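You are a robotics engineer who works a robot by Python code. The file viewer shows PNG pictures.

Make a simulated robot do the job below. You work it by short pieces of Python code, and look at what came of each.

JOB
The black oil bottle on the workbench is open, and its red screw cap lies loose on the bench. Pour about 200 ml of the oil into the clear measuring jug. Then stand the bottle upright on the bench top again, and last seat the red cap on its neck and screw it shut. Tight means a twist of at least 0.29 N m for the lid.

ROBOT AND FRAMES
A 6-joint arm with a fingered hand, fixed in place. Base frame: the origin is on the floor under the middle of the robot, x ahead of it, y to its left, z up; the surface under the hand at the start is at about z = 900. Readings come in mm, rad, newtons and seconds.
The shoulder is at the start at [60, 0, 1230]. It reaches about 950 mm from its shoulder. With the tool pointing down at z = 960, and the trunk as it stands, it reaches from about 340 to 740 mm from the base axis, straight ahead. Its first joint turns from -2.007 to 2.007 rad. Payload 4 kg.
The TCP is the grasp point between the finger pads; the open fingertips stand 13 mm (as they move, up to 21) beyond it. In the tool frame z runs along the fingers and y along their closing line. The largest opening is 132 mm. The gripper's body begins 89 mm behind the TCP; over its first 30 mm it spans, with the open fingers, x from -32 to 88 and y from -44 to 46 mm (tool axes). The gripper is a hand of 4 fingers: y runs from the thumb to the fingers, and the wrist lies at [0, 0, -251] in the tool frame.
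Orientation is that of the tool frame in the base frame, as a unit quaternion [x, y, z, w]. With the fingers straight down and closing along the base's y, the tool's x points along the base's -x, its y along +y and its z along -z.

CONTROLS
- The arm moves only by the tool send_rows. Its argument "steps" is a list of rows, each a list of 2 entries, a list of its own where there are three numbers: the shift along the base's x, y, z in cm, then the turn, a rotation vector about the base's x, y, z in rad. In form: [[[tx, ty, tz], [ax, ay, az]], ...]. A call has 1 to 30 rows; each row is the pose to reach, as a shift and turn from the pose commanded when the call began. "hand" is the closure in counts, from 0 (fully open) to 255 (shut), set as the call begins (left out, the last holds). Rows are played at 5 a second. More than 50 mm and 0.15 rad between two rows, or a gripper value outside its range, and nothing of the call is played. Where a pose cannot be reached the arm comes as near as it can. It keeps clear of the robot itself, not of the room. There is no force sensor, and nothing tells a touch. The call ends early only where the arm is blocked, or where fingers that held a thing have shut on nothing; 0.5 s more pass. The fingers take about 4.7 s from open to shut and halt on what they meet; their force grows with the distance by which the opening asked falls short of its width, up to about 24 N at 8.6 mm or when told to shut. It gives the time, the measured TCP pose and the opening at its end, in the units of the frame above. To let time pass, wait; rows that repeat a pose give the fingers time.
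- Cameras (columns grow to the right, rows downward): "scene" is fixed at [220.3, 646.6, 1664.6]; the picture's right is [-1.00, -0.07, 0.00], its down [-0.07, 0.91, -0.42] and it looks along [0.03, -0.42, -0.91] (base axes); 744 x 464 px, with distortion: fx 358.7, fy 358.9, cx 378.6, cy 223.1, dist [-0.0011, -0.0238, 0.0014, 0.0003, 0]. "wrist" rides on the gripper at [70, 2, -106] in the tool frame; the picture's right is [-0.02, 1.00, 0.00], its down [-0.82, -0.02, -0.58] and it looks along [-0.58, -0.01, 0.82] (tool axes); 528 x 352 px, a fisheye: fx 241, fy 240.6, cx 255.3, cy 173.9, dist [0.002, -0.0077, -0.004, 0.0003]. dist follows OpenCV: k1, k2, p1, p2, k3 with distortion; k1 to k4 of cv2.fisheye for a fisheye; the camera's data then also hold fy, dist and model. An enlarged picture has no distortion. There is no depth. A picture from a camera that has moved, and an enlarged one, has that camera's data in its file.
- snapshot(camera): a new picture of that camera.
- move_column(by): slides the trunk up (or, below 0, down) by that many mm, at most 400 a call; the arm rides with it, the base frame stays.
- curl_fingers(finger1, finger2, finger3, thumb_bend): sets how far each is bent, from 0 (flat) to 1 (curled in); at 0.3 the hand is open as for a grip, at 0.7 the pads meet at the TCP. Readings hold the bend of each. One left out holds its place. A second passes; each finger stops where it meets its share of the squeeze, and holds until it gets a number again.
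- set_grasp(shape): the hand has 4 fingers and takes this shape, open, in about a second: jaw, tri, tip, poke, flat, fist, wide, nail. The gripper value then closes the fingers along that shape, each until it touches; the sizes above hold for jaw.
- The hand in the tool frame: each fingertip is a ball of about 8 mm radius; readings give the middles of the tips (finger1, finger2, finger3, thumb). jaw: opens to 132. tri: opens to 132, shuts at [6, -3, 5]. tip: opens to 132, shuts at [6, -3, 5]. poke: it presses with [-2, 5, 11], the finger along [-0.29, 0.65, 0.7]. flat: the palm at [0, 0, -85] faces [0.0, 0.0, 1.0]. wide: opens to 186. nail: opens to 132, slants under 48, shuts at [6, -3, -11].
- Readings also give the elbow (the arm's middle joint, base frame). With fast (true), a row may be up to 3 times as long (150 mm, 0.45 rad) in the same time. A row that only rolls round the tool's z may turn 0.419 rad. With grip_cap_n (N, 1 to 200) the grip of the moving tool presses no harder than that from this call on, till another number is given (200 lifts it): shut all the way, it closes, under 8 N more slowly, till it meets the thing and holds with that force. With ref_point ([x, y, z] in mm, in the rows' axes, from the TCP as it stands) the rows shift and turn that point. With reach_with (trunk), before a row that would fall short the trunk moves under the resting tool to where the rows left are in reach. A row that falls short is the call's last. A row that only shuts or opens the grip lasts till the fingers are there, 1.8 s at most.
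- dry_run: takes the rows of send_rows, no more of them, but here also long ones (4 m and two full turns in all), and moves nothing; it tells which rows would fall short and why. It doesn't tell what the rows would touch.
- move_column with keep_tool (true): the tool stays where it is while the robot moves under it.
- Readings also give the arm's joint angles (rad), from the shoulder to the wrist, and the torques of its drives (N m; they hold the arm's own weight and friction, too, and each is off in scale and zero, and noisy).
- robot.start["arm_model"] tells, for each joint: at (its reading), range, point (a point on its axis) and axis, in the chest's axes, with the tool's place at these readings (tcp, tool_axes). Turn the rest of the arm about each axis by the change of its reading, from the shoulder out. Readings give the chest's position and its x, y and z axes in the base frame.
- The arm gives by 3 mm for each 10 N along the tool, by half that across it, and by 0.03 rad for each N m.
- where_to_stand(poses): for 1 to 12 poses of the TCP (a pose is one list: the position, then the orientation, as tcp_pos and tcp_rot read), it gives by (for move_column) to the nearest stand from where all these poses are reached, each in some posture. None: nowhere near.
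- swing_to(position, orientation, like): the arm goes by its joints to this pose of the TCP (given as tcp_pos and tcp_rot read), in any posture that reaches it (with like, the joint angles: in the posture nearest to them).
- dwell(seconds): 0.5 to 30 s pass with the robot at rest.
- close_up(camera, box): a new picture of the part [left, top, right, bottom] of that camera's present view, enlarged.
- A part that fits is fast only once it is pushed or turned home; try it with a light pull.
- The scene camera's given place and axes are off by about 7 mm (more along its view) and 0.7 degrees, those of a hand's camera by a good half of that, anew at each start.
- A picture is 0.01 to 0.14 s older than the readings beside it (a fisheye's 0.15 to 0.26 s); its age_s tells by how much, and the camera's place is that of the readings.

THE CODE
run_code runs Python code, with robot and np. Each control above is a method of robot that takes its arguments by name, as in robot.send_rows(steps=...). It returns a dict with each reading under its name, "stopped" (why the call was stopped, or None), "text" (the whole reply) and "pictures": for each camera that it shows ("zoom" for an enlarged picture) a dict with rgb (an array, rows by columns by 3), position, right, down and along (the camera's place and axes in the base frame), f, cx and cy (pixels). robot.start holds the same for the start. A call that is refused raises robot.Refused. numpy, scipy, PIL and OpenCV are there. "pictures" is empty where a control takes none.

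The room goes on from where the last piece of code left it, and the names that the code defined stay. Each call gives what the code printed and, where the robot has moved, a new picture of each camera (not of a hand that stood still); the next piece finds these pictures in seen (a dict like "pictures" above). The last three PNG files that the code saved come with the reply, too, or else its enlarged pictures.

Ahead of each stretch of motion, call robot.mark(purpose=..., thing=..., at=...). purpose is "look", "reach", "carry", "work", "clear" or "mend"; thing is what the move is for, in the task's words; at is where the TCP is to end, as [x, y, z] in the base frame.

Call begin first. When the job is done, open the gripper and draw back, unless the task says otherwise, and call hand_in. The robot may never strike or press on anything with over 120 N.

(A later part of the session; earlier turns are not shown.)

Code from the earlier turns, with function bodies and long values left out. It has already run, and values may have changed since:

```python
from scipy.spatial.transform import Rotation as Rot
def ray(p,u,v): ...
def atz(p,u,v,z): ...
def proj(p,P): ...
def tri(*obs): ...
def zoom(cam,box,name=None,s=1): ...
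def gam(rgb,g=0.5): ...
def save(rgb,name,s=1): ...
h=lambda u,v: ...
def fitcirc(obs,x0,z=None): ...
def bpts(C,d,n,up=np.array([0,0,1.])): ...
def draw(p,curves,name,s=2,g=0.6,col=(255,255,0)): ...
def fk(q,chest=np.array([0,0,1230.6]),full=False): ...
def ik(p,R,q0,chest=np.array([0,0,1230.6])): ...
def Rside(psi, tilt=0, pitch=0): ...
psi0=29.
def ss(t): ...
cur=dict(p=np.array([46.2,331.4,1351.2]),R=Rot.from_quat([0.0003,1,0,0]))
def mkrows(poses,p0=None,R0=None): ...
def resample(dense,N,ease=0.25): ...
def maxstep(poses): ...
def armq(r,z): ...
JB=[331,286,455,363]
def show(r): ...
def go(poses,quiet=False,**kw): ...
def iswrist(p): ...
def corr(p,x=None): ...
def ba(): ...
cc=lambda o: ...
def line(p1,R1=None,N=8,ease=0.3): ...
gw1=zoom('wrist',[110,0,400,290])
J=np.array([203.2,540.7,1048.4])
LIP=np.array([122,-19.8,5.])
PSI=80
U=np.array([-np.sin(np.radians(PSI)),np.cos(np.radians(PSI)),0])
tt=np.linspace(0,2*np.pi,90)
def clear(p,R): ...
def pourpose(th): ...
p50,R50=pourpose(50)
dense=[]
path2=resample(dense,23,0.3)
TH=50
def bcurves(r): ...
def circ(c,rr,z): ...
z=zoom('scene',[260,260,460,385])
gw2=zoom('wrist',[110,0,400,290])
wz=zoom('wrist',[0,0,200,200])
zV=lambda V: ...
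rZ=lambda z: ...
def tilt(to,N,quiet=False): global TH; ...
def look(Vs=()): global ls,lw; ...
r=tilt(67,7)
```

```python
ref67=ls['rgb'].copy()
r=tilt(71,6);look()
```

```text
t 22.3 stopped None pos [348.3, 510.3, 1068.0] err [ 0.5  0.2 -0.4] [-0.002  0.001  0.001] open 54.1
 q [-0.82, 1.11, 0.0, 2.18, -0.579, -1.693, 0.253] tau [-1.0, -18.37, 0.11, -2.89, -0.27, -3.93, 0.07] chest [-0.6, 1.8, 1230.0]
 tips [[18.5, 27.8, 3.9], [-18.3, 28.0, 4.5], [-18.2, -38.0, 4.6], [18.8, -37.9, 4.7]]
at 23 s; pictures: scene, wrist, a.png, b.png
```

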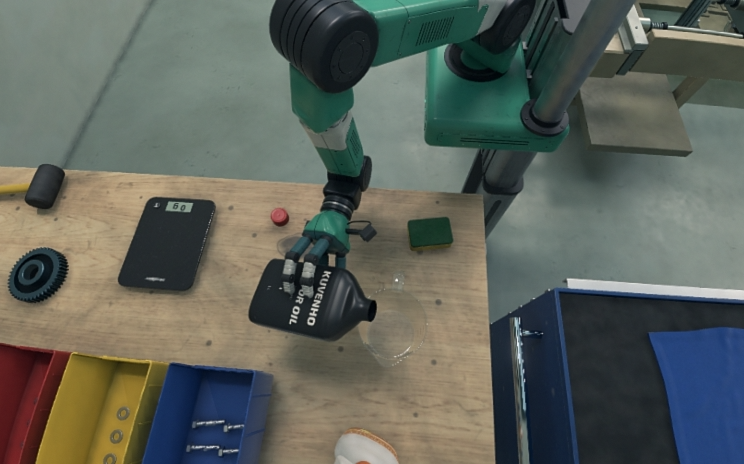

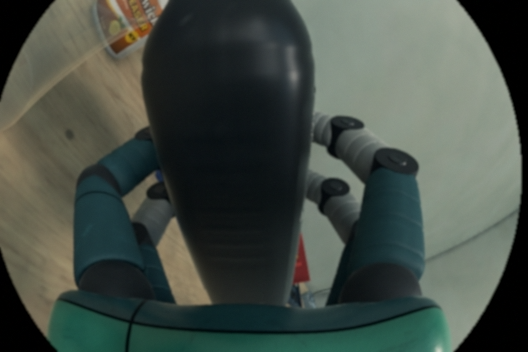

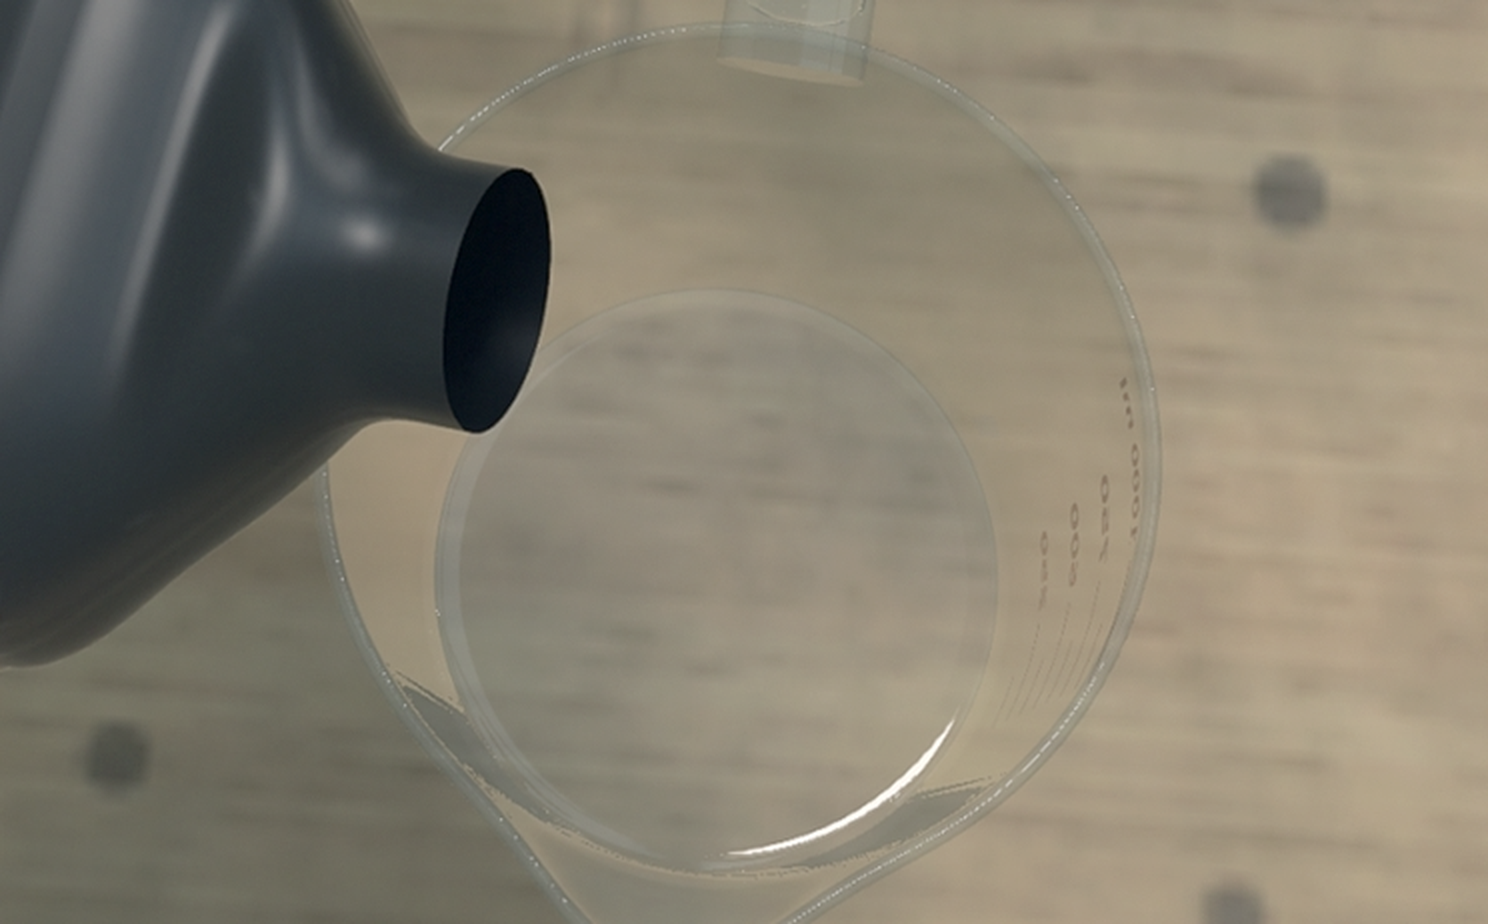

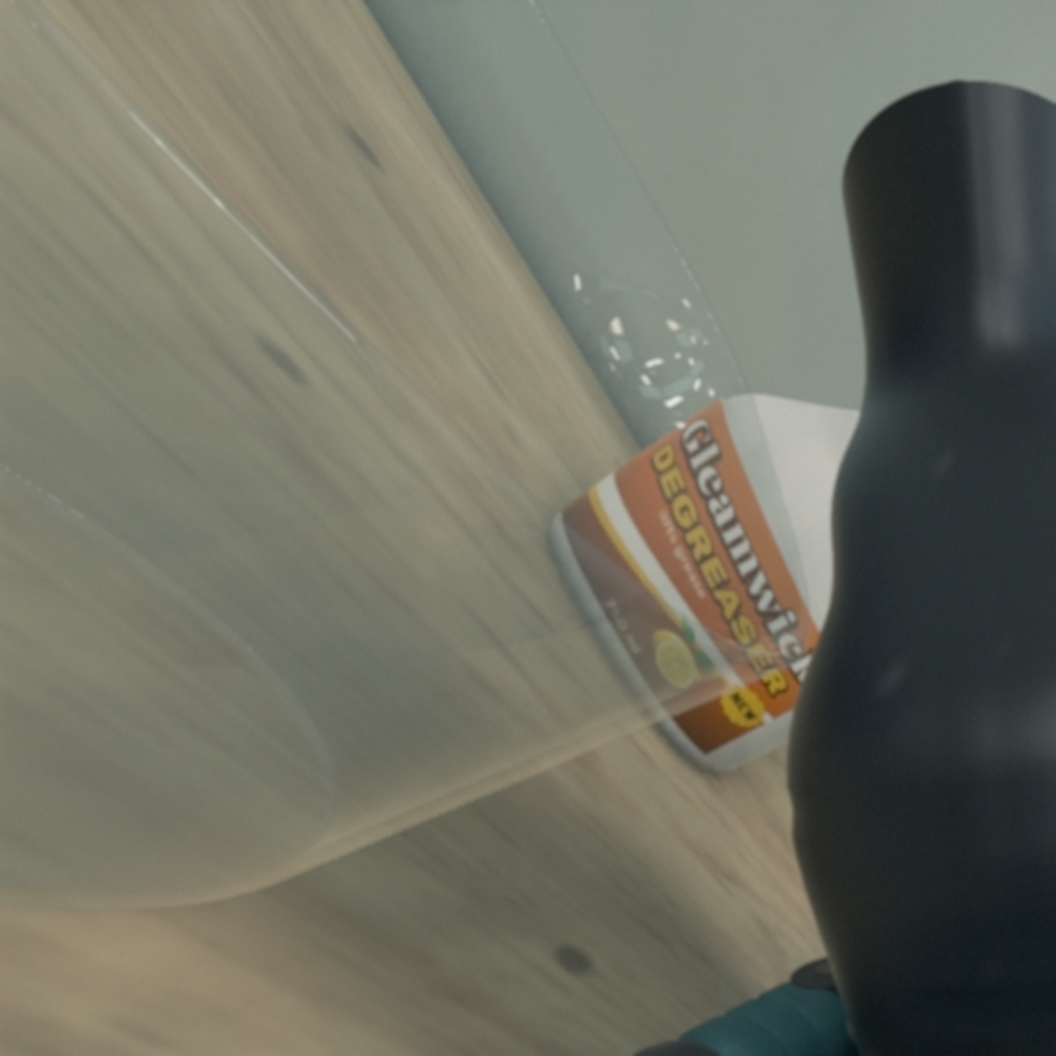

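```python
r=tilt(74,5);look()
```

```text
t 24.5 stopped None pos [349.7, 509.3, 1072.4] err [ 1.3 -0.7 -0.6] [-0. -0.  0.] open 54.1
 q [-0.819, 1.098, 0.0, 2.185, -0.583, -1.691, 0.201] tau [-1.05, -18.39, 0.68, -2.82, -0.28, -4.13, -0.05] chest [-0.5, 1.8, 1230.0]
 tips [[18.5, 27.8, 3.9], [-18.3, 28.0, 4.5], [-18.2, -38.0, 4.6], [18.8, -37.9, 4.7]]
at 26 s; pictures: scene, wrist, a.png, b.png
```

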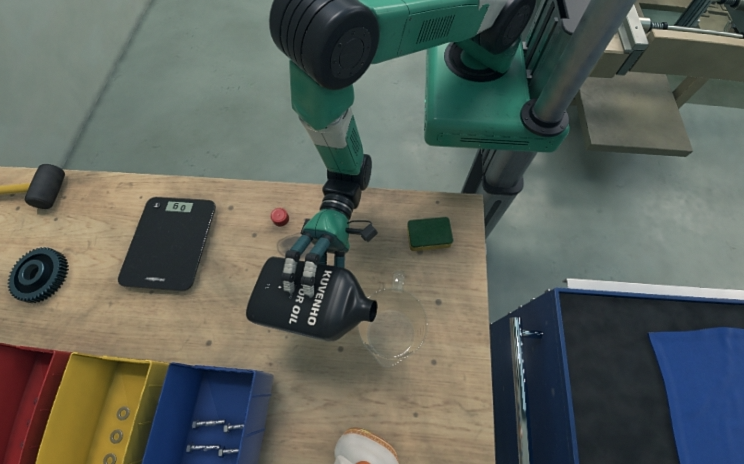

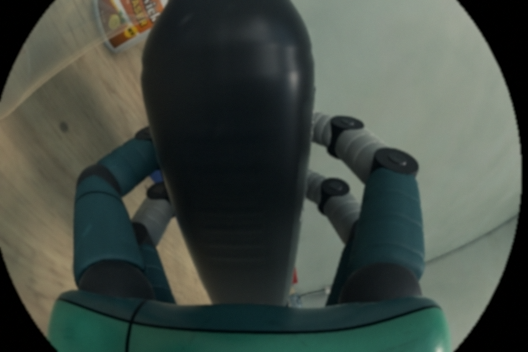

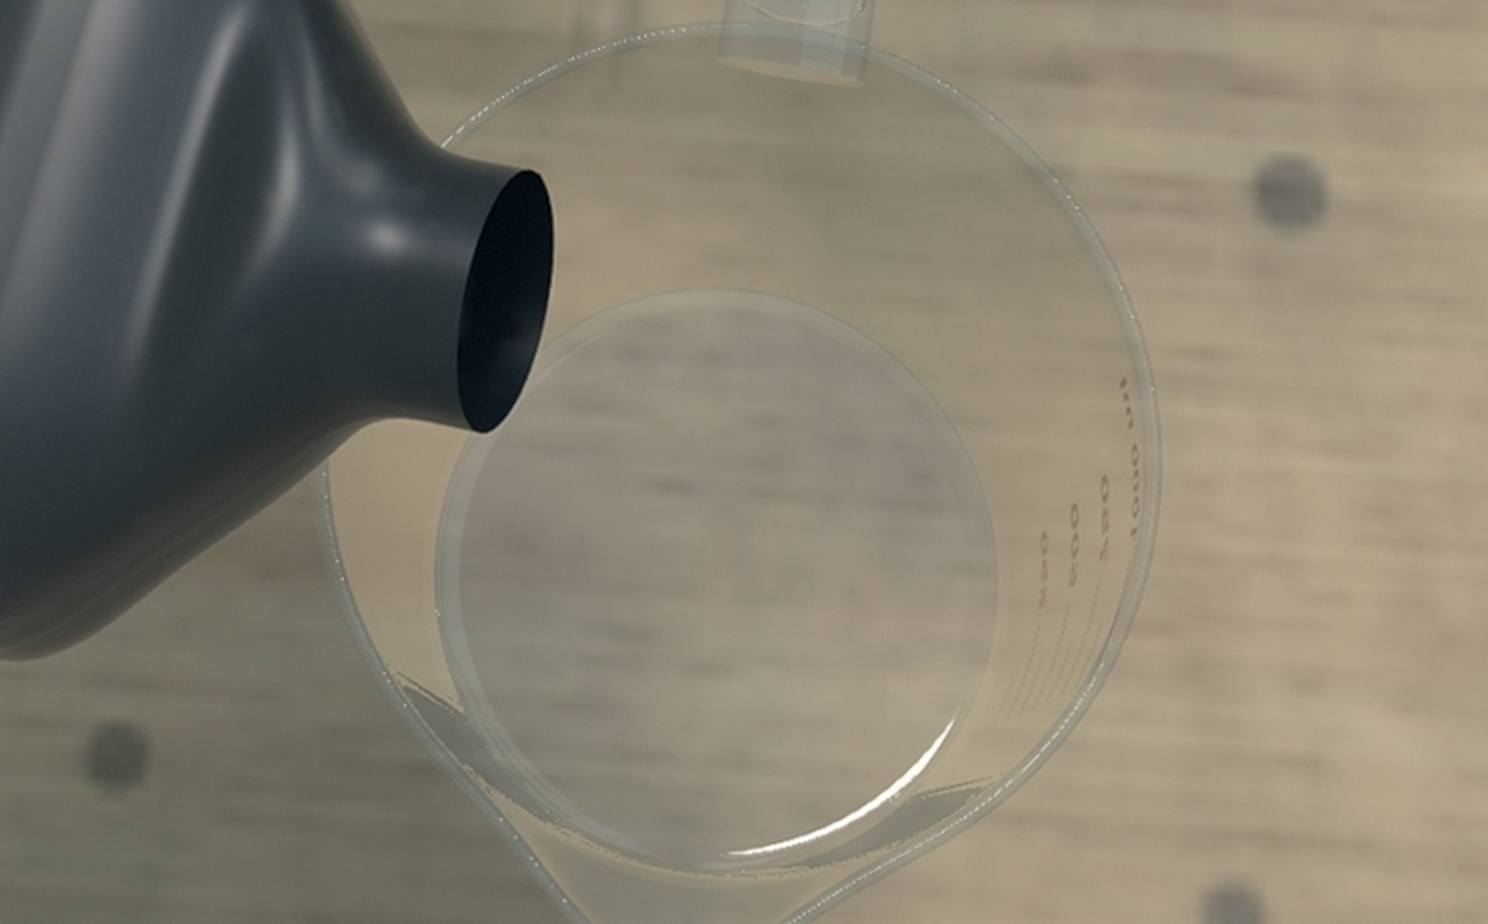

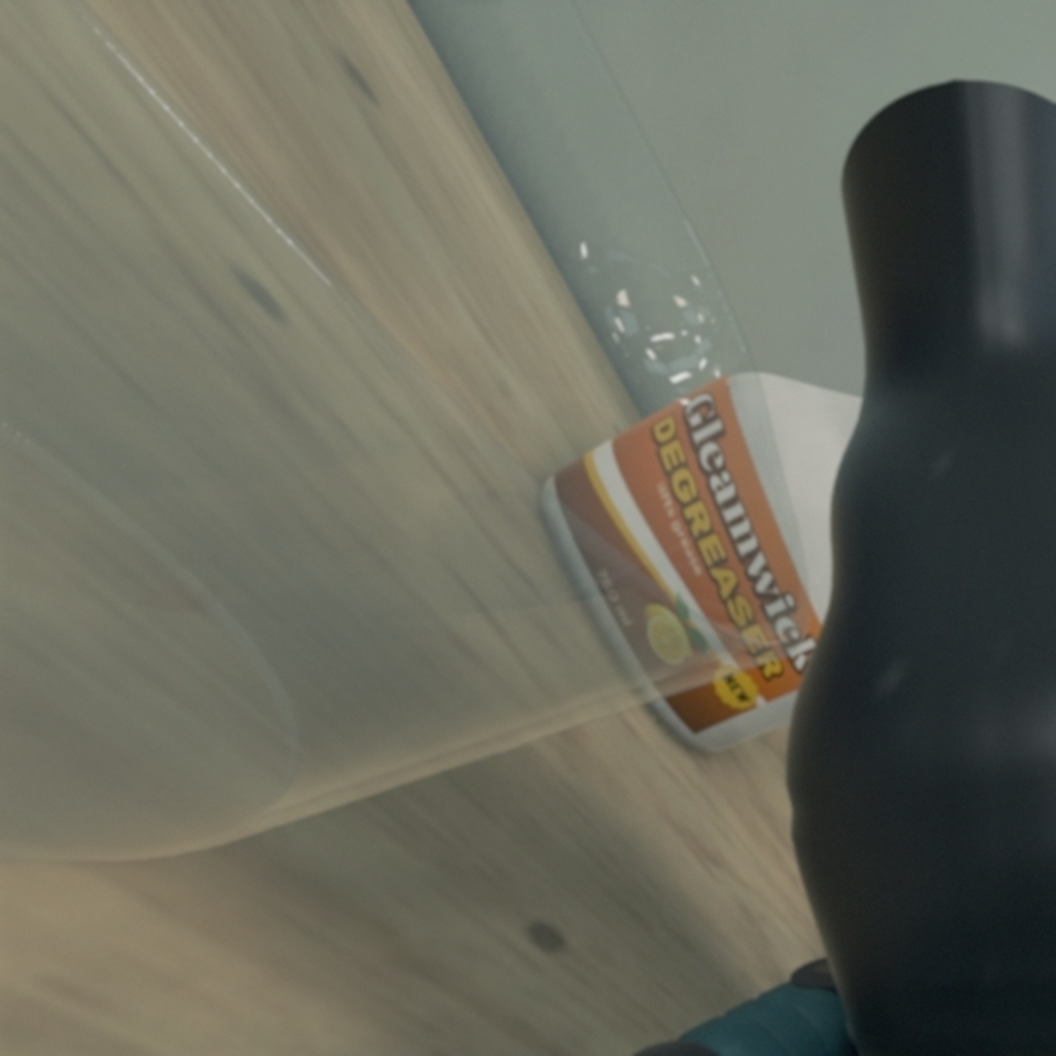

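```python
def look(Vs=()):
    global ls,lw
    ls=zoom('scene',JB);lw=zoom('wrist',[0,0,180,170])
    draw(corr(ls),[circ(J,rZ(zV(V)),zV(V))[50:60] for V in Vs],'a.png',g=0.8)
    draw(corr(lw),[circ(J,rZ(zV(V)),zV(V))[10:25] for V in Vs],'b.png',g=0.8)
r=tilt(76.5,4);look()
```

```text
t 29.5 stopped None pos [349.2, 510.3, 1075.8] err [ 0.5  0.3 -1.1] [ 0.001 -0.001 -0.001] open 54.4
 q [-0.82, 1.087, 0.0, 2.19, -0.579, -1.686, 0.161] tau [-1.36, -18.11, 0.28, -2.51, -0.16, -4.11, -0.08] chest [-0.6, 1.8, 1230.0]
 tips [[18.5, 27.8, 3.9], [-18.3, 28.0, 4.5], [-18.2, -38.0, 4.6], [18.8, -37.9, 4.7]]
at 31 s; pictures: scene, wrist, a.png, b.png
```

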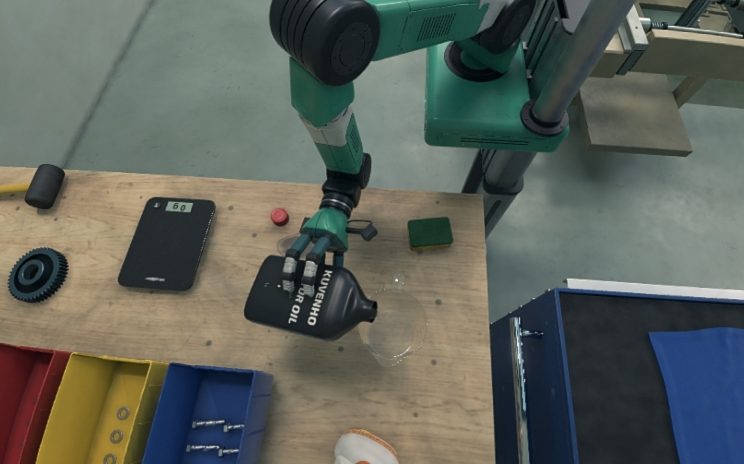

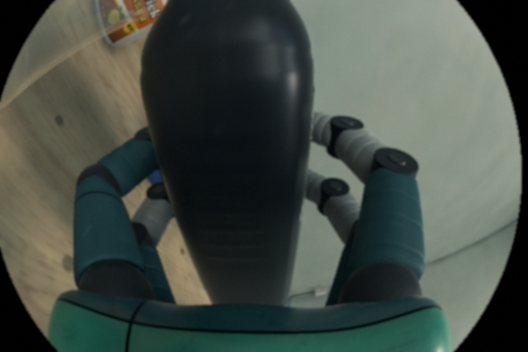

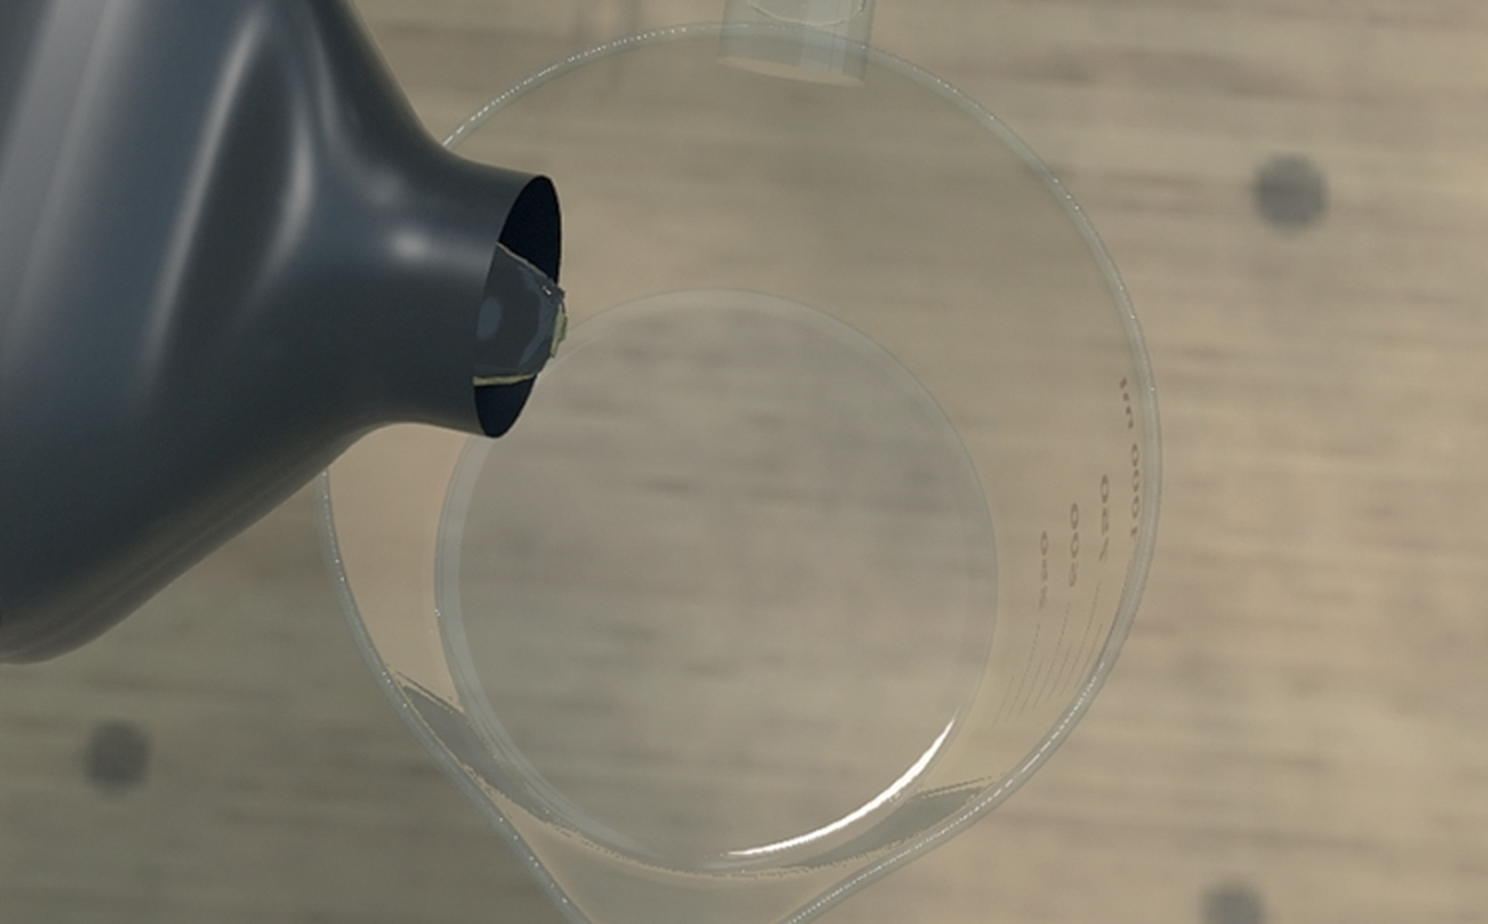

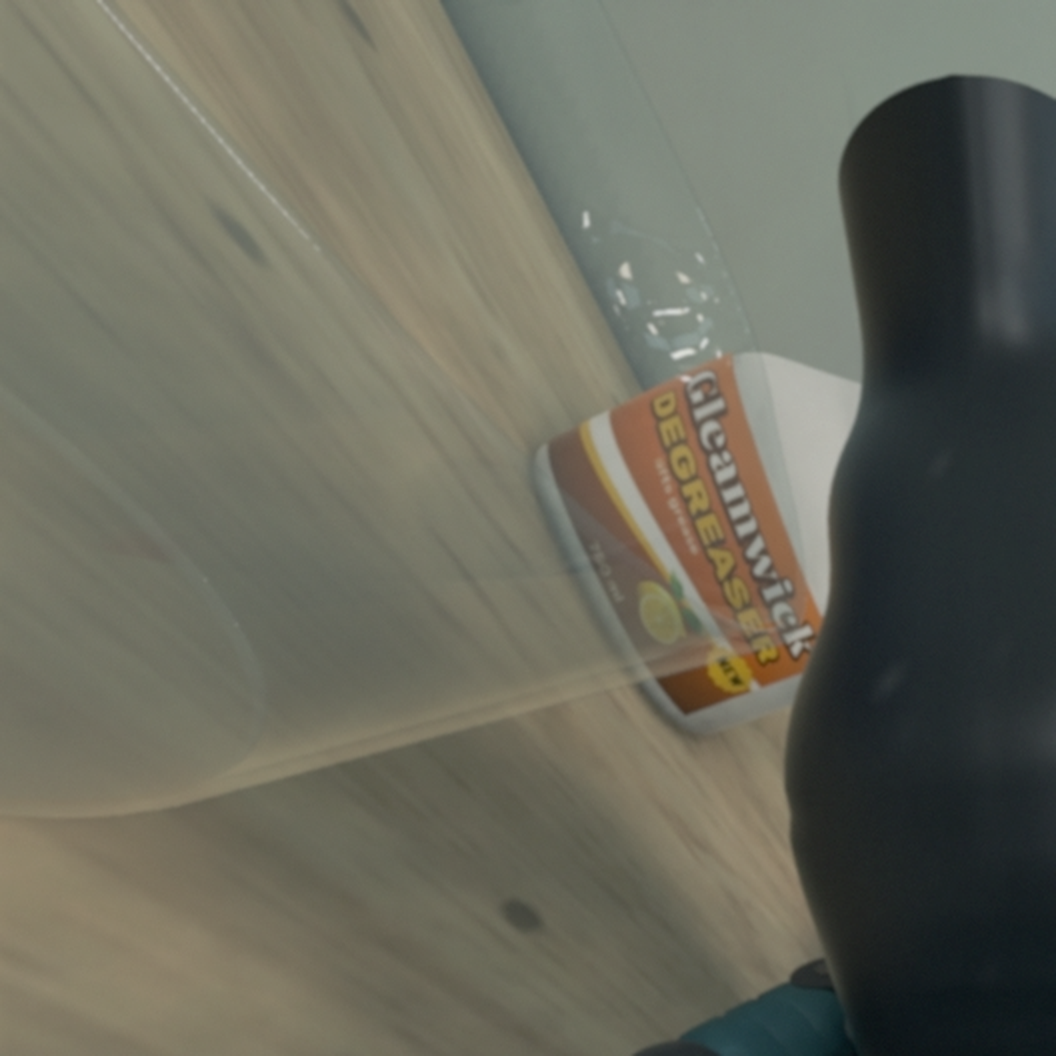

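```python
ref76=ls['rgb'].copy()
r=tilt(79,5);look((0,100,200))
```

```text
t 34.8 stopped None pos [348.4, 509.8, 1079.9] err [-0.3 -0.2 -0.9] [-0.004 -0.001  0.001] open 54.8
 q [-0.819, 1.073, 0.0, 2.196, -0.581, -1.677, 0.119] tau [-1.16, -18.46, 0.43, -3.05, -0.19, -4.05, -0.04] chest [-0.7, 1.7, 1230.0]
 tips [[18.5, 27.8, 3.9], [-17.3, 28.6, 4.3], [-18.0, -38.6, 6.0], [18.0, -38.9, 4.9]]
at 36 s; pictures: scene, wrist, a.png, b.png
```

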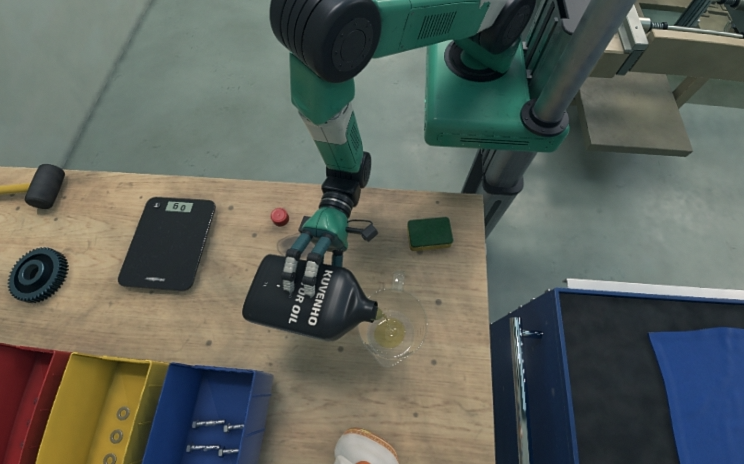

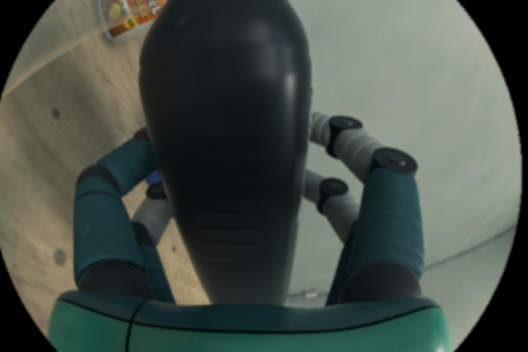

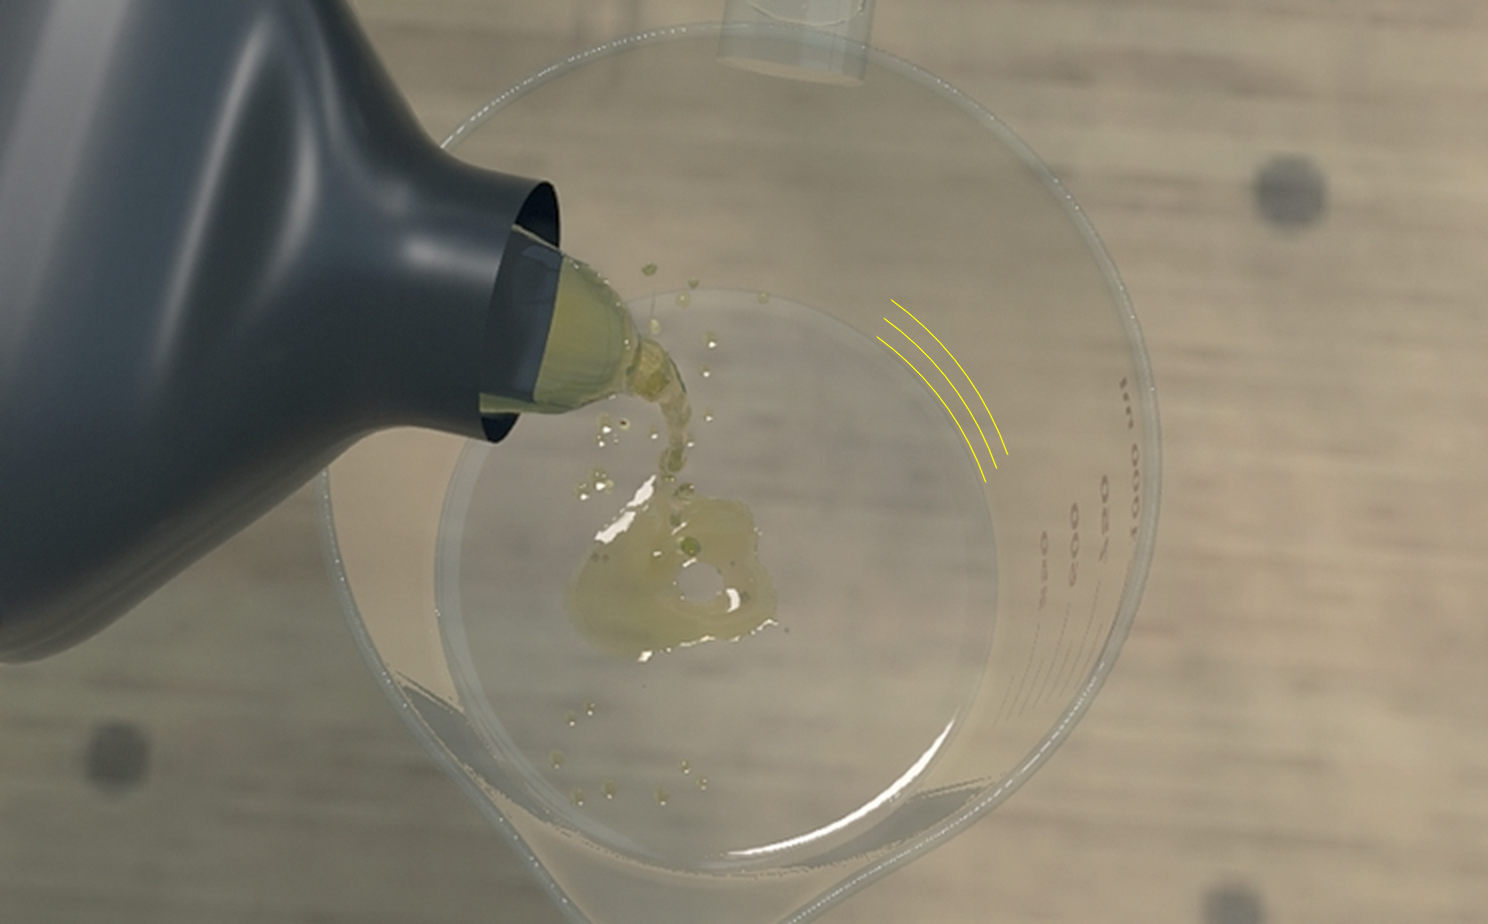

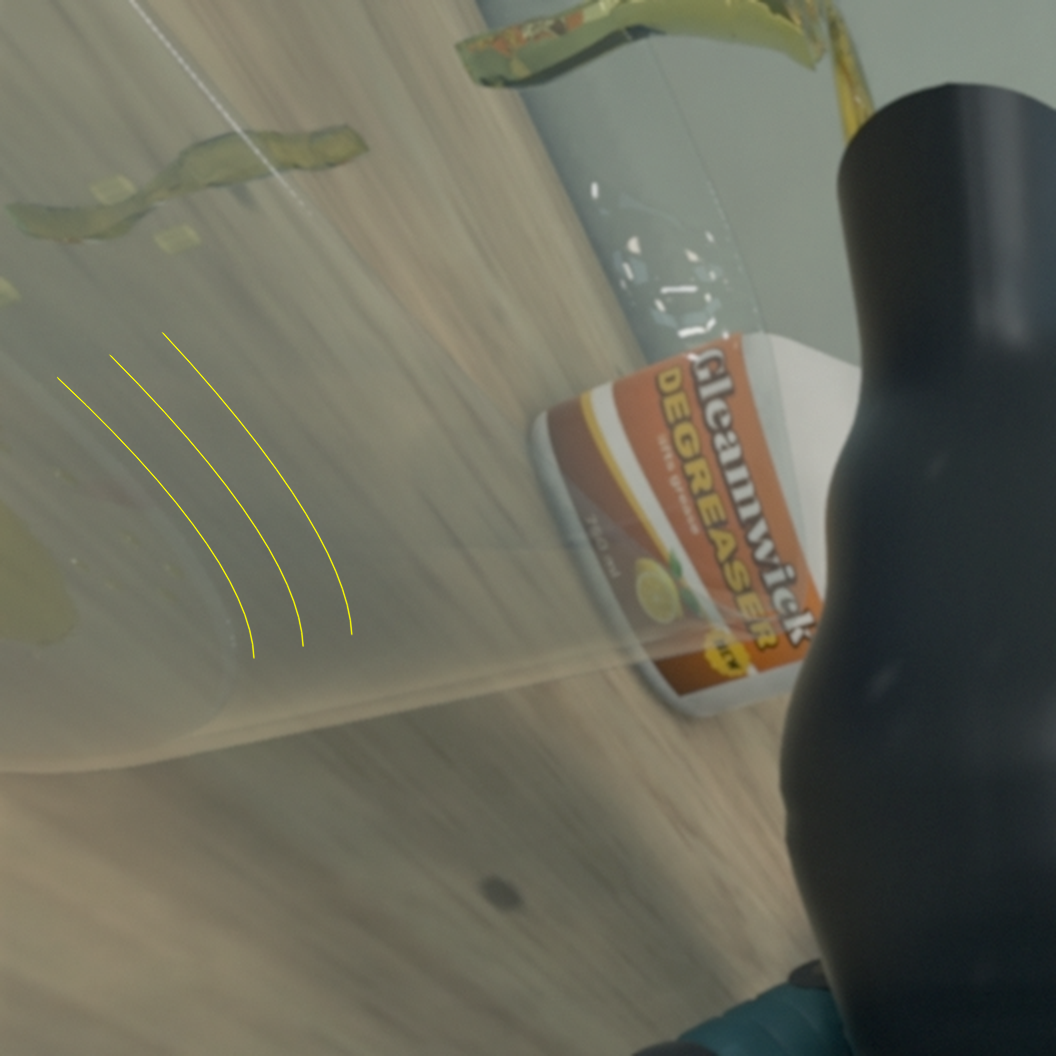

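```python
look((0,100,200))
```

```text
at 39 s; pictures: a.png, b.png
```

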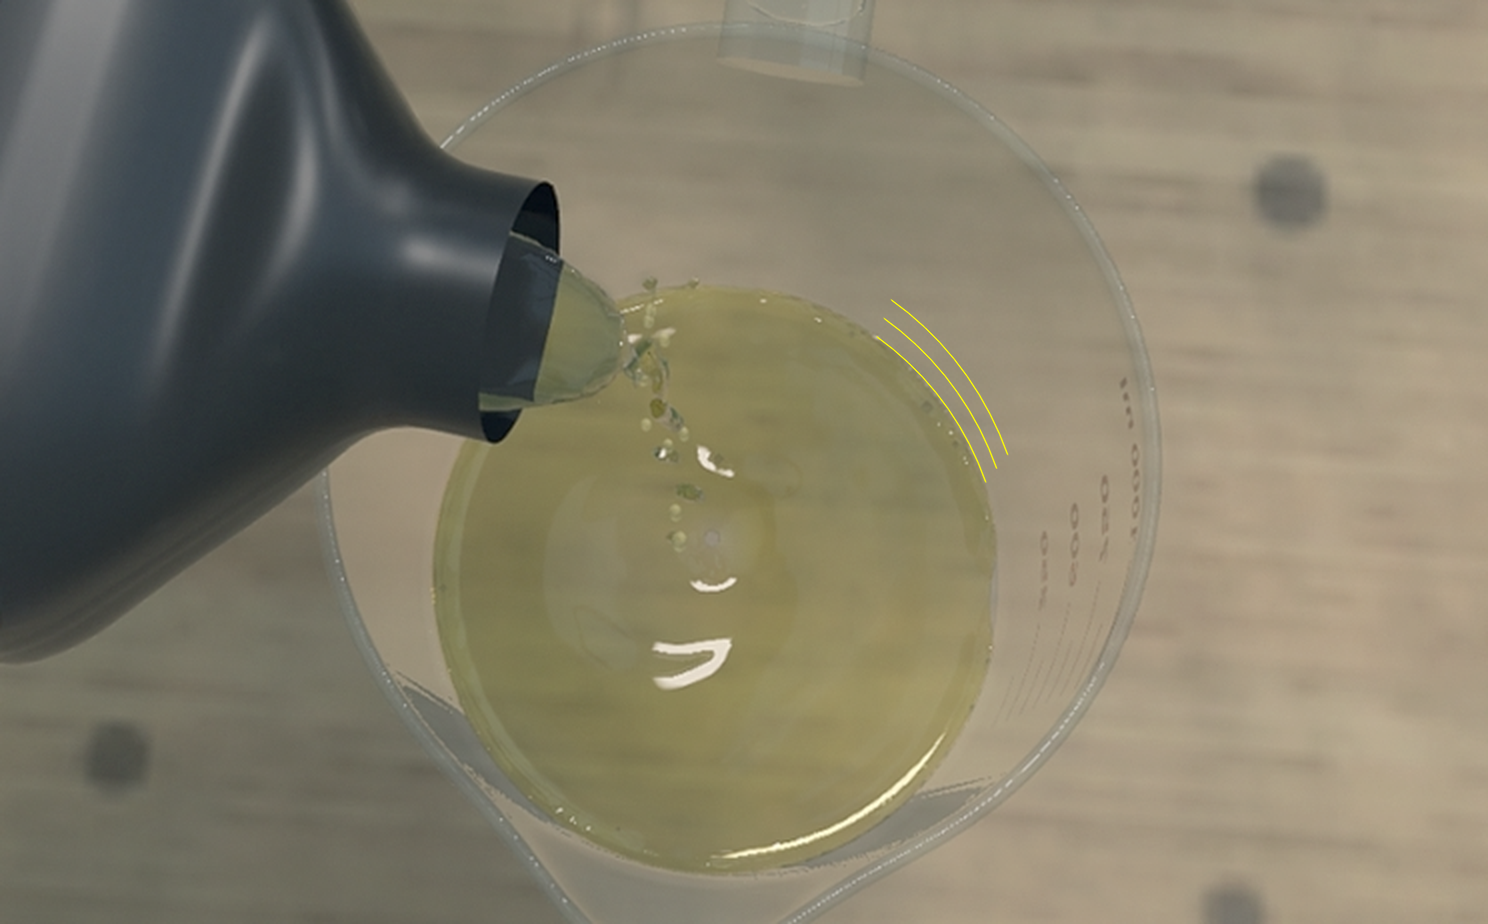

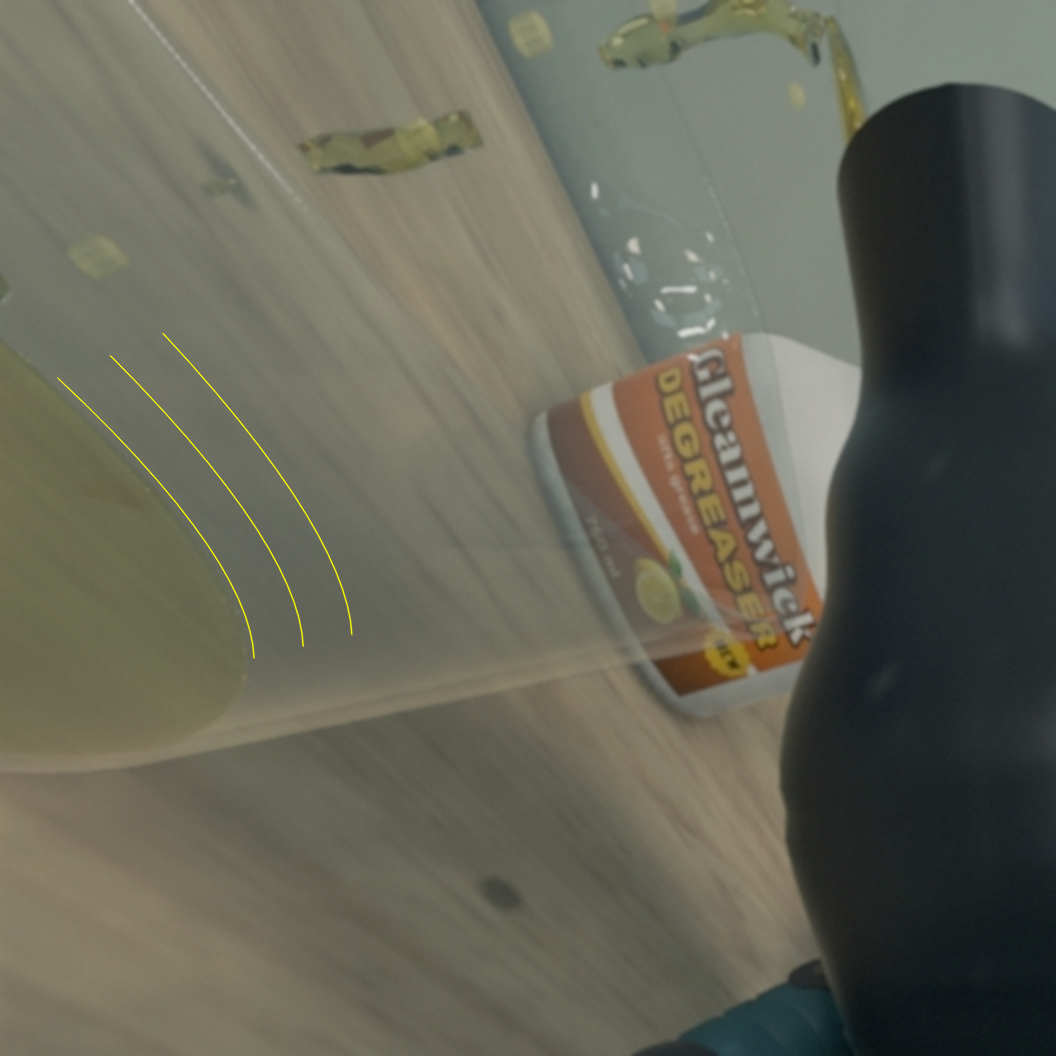

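```python
HIST=[(39,ls,lw)]
r=tilt(80.5,4);look((0,100,200));HIST.append((r['time']+.5,ls,lw))
```

```text
t 43.7 stopped None pos [350.2, 509.1, 1084.0] err [ 1.6 -0.9  0.8] [-0.     0.002  0.001] open 54.8
 q [-0.817, 1.065, 0.0, 2.201, -0.583, -1.676, 0.096] tau [-0.6, -18.56, 0.52, -2.59, -0.25, -3.73, 0.06] chest [-0.6, 1.7, 1230.0]
 tips [[18.5, 27.8, 3.9], [-17.3, 28.6, 4.3], [-18.0, -38.6, 6.0], [18.0, -38.9, 4.9]]
at 45 s; pictures: scene, wrist, a.png, b.png
```

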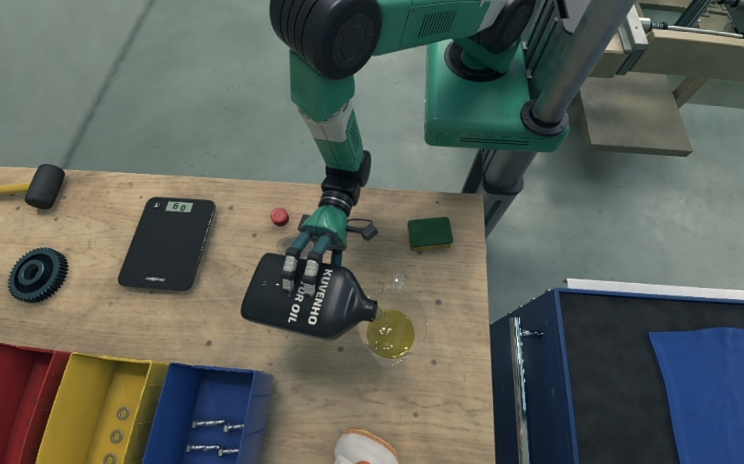

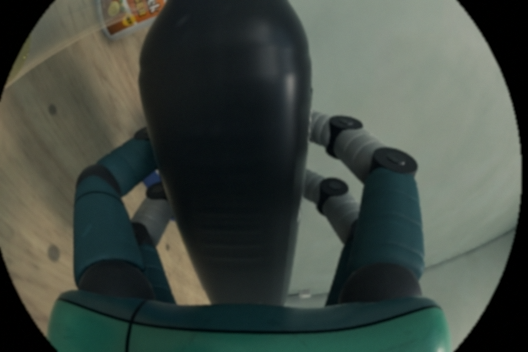

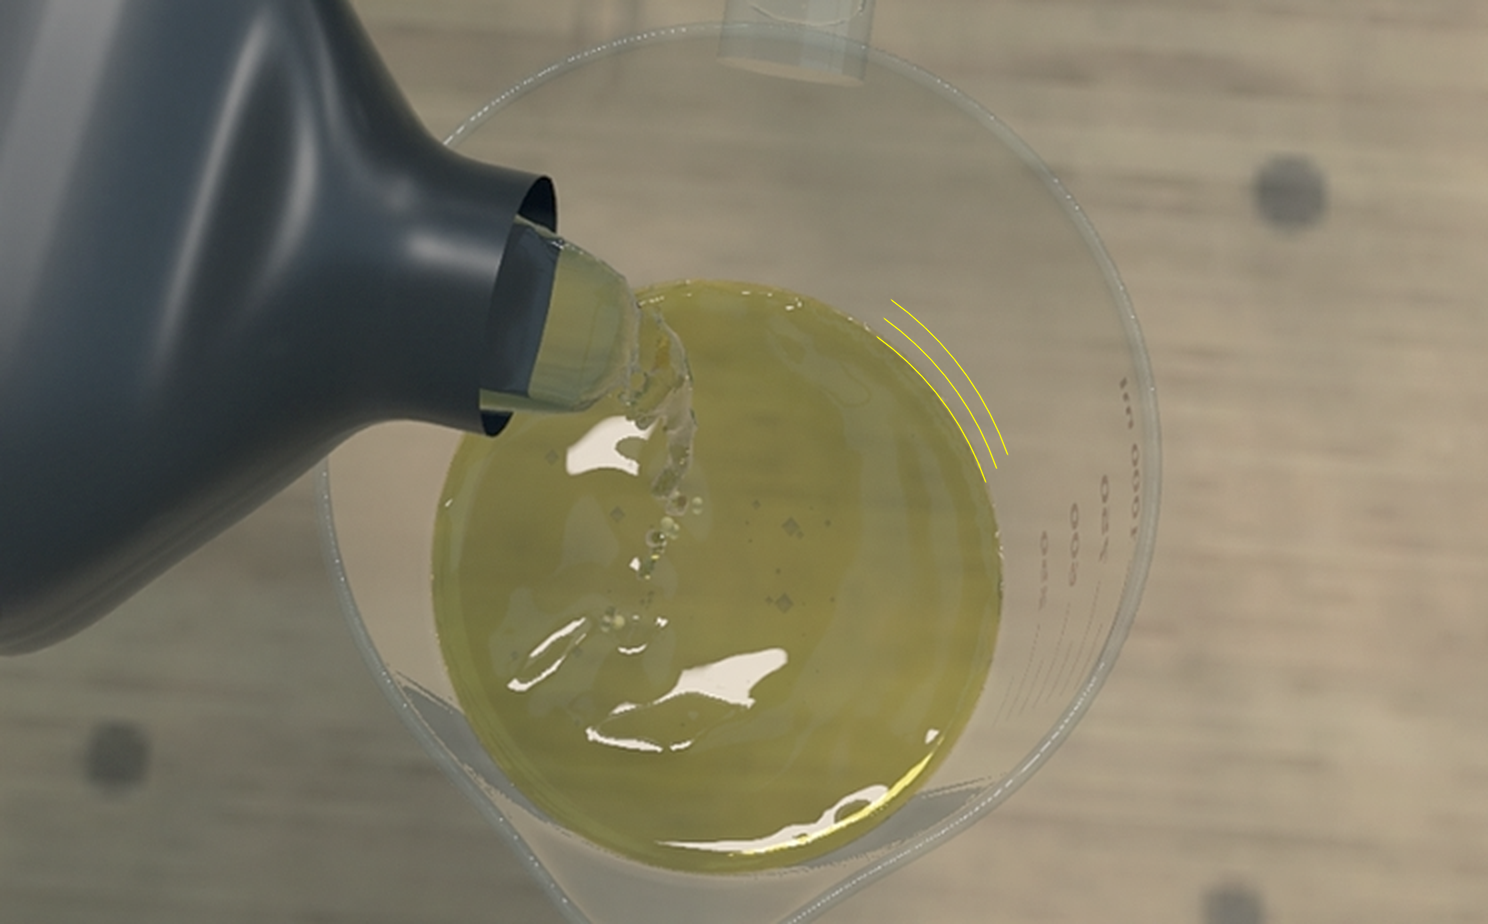

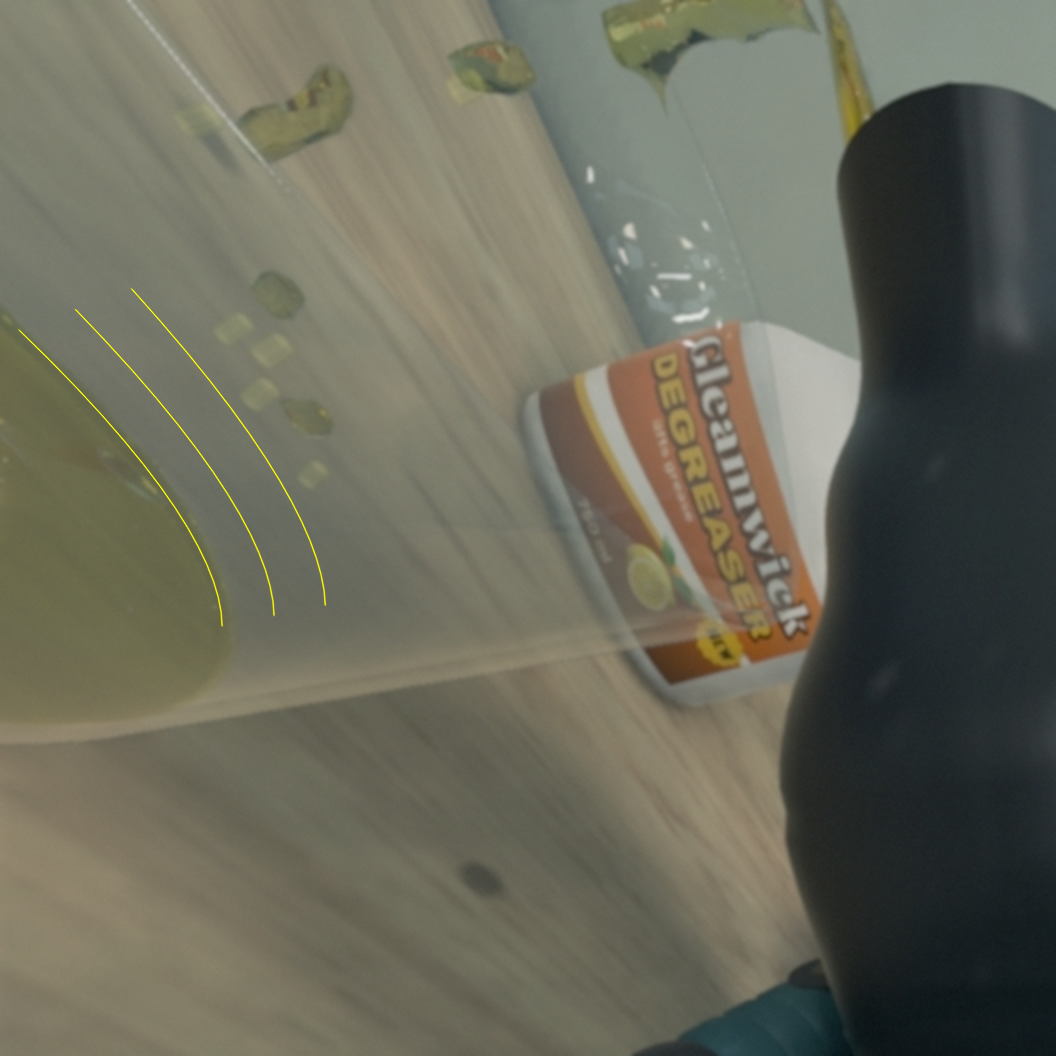

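```python
look((0,100,200));HIST.append((48,ls,lw))
from scipy.ndimage import map_coordinates,gaussian_filter
def edge(p,angs,rfun):
    # for each azimuth, the height on the wall at which the yellow ends
    q=corr(p);im=p['rgb'].astype(float);Y=gaussian_filter(((im[...,0]+im[...,1])/2-im[...,2])/(im.mean(2)+1),0.8)
    zs_=np.arange(895,965,0.1);out=[]
    for a in np.radians(angs):
        X=np.stack([J[0]+rfun(zs_)*np.cos(a),J[1]+rfun(zs_)*np.sin(a),zs_],1);uv=proj(q,X)
        y=map_coordinates(Y,[uv[:,1],uv[:,0]],order=1,mode='nearest');g=-np.gradient(gaussian_filter(y,5));k=g.argmax();out.append((zs_[k],*uv[k]))
    return np.array(out)
rI=lambda z:46.8+(z-908.6)*0.068
def level(ls,lw):
    es=edge(ls,np.arange(170,275,5),rI);ew=edge(lw,np.arange(50,100,5),rI)
    return es,ew
for t,a,b in HIST:
    es,ew=level(a,b);print(t,es[:,0].round(1),ew[:,0].round(1))
```

```text
39 [915.  908.3 905.5 908.  915.7 915.7 916.6 915.8 915.6 914.3 914.2 913.9
 913.9 914.5 914.3 914.4 915.  915.1 914.9 914.7 913.4] [909.8 909.4 908.9 908.6 908.4 908.4 908.4 907.9 907.7 907.8]
44.2 [922.  919.4 917.6 919.4 916.3 918.5 917.8 915.4 917.4 917.4 915.9 917.2
 917.4 916.2 915.7 915.2 917.5 917.7 917.4 917.6 917.4] [914.  913.7 913.5 913.6 912.9 954.5 912.3 911.8 911.6 911.2]
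48 [924.2 924.  907.8 922.2 919.2 921.1 921.2 921.8 920.4 921.2 921.4 920.7
 920.3 919.7 919.2 920.1 919.9 920.2 920.8 920.5 920.7] [915.4 915.8 915.7 915.  914.9 915.  914.  914.7 914.7 914.6]
at 48 s; pictures: a.png, b.png
```

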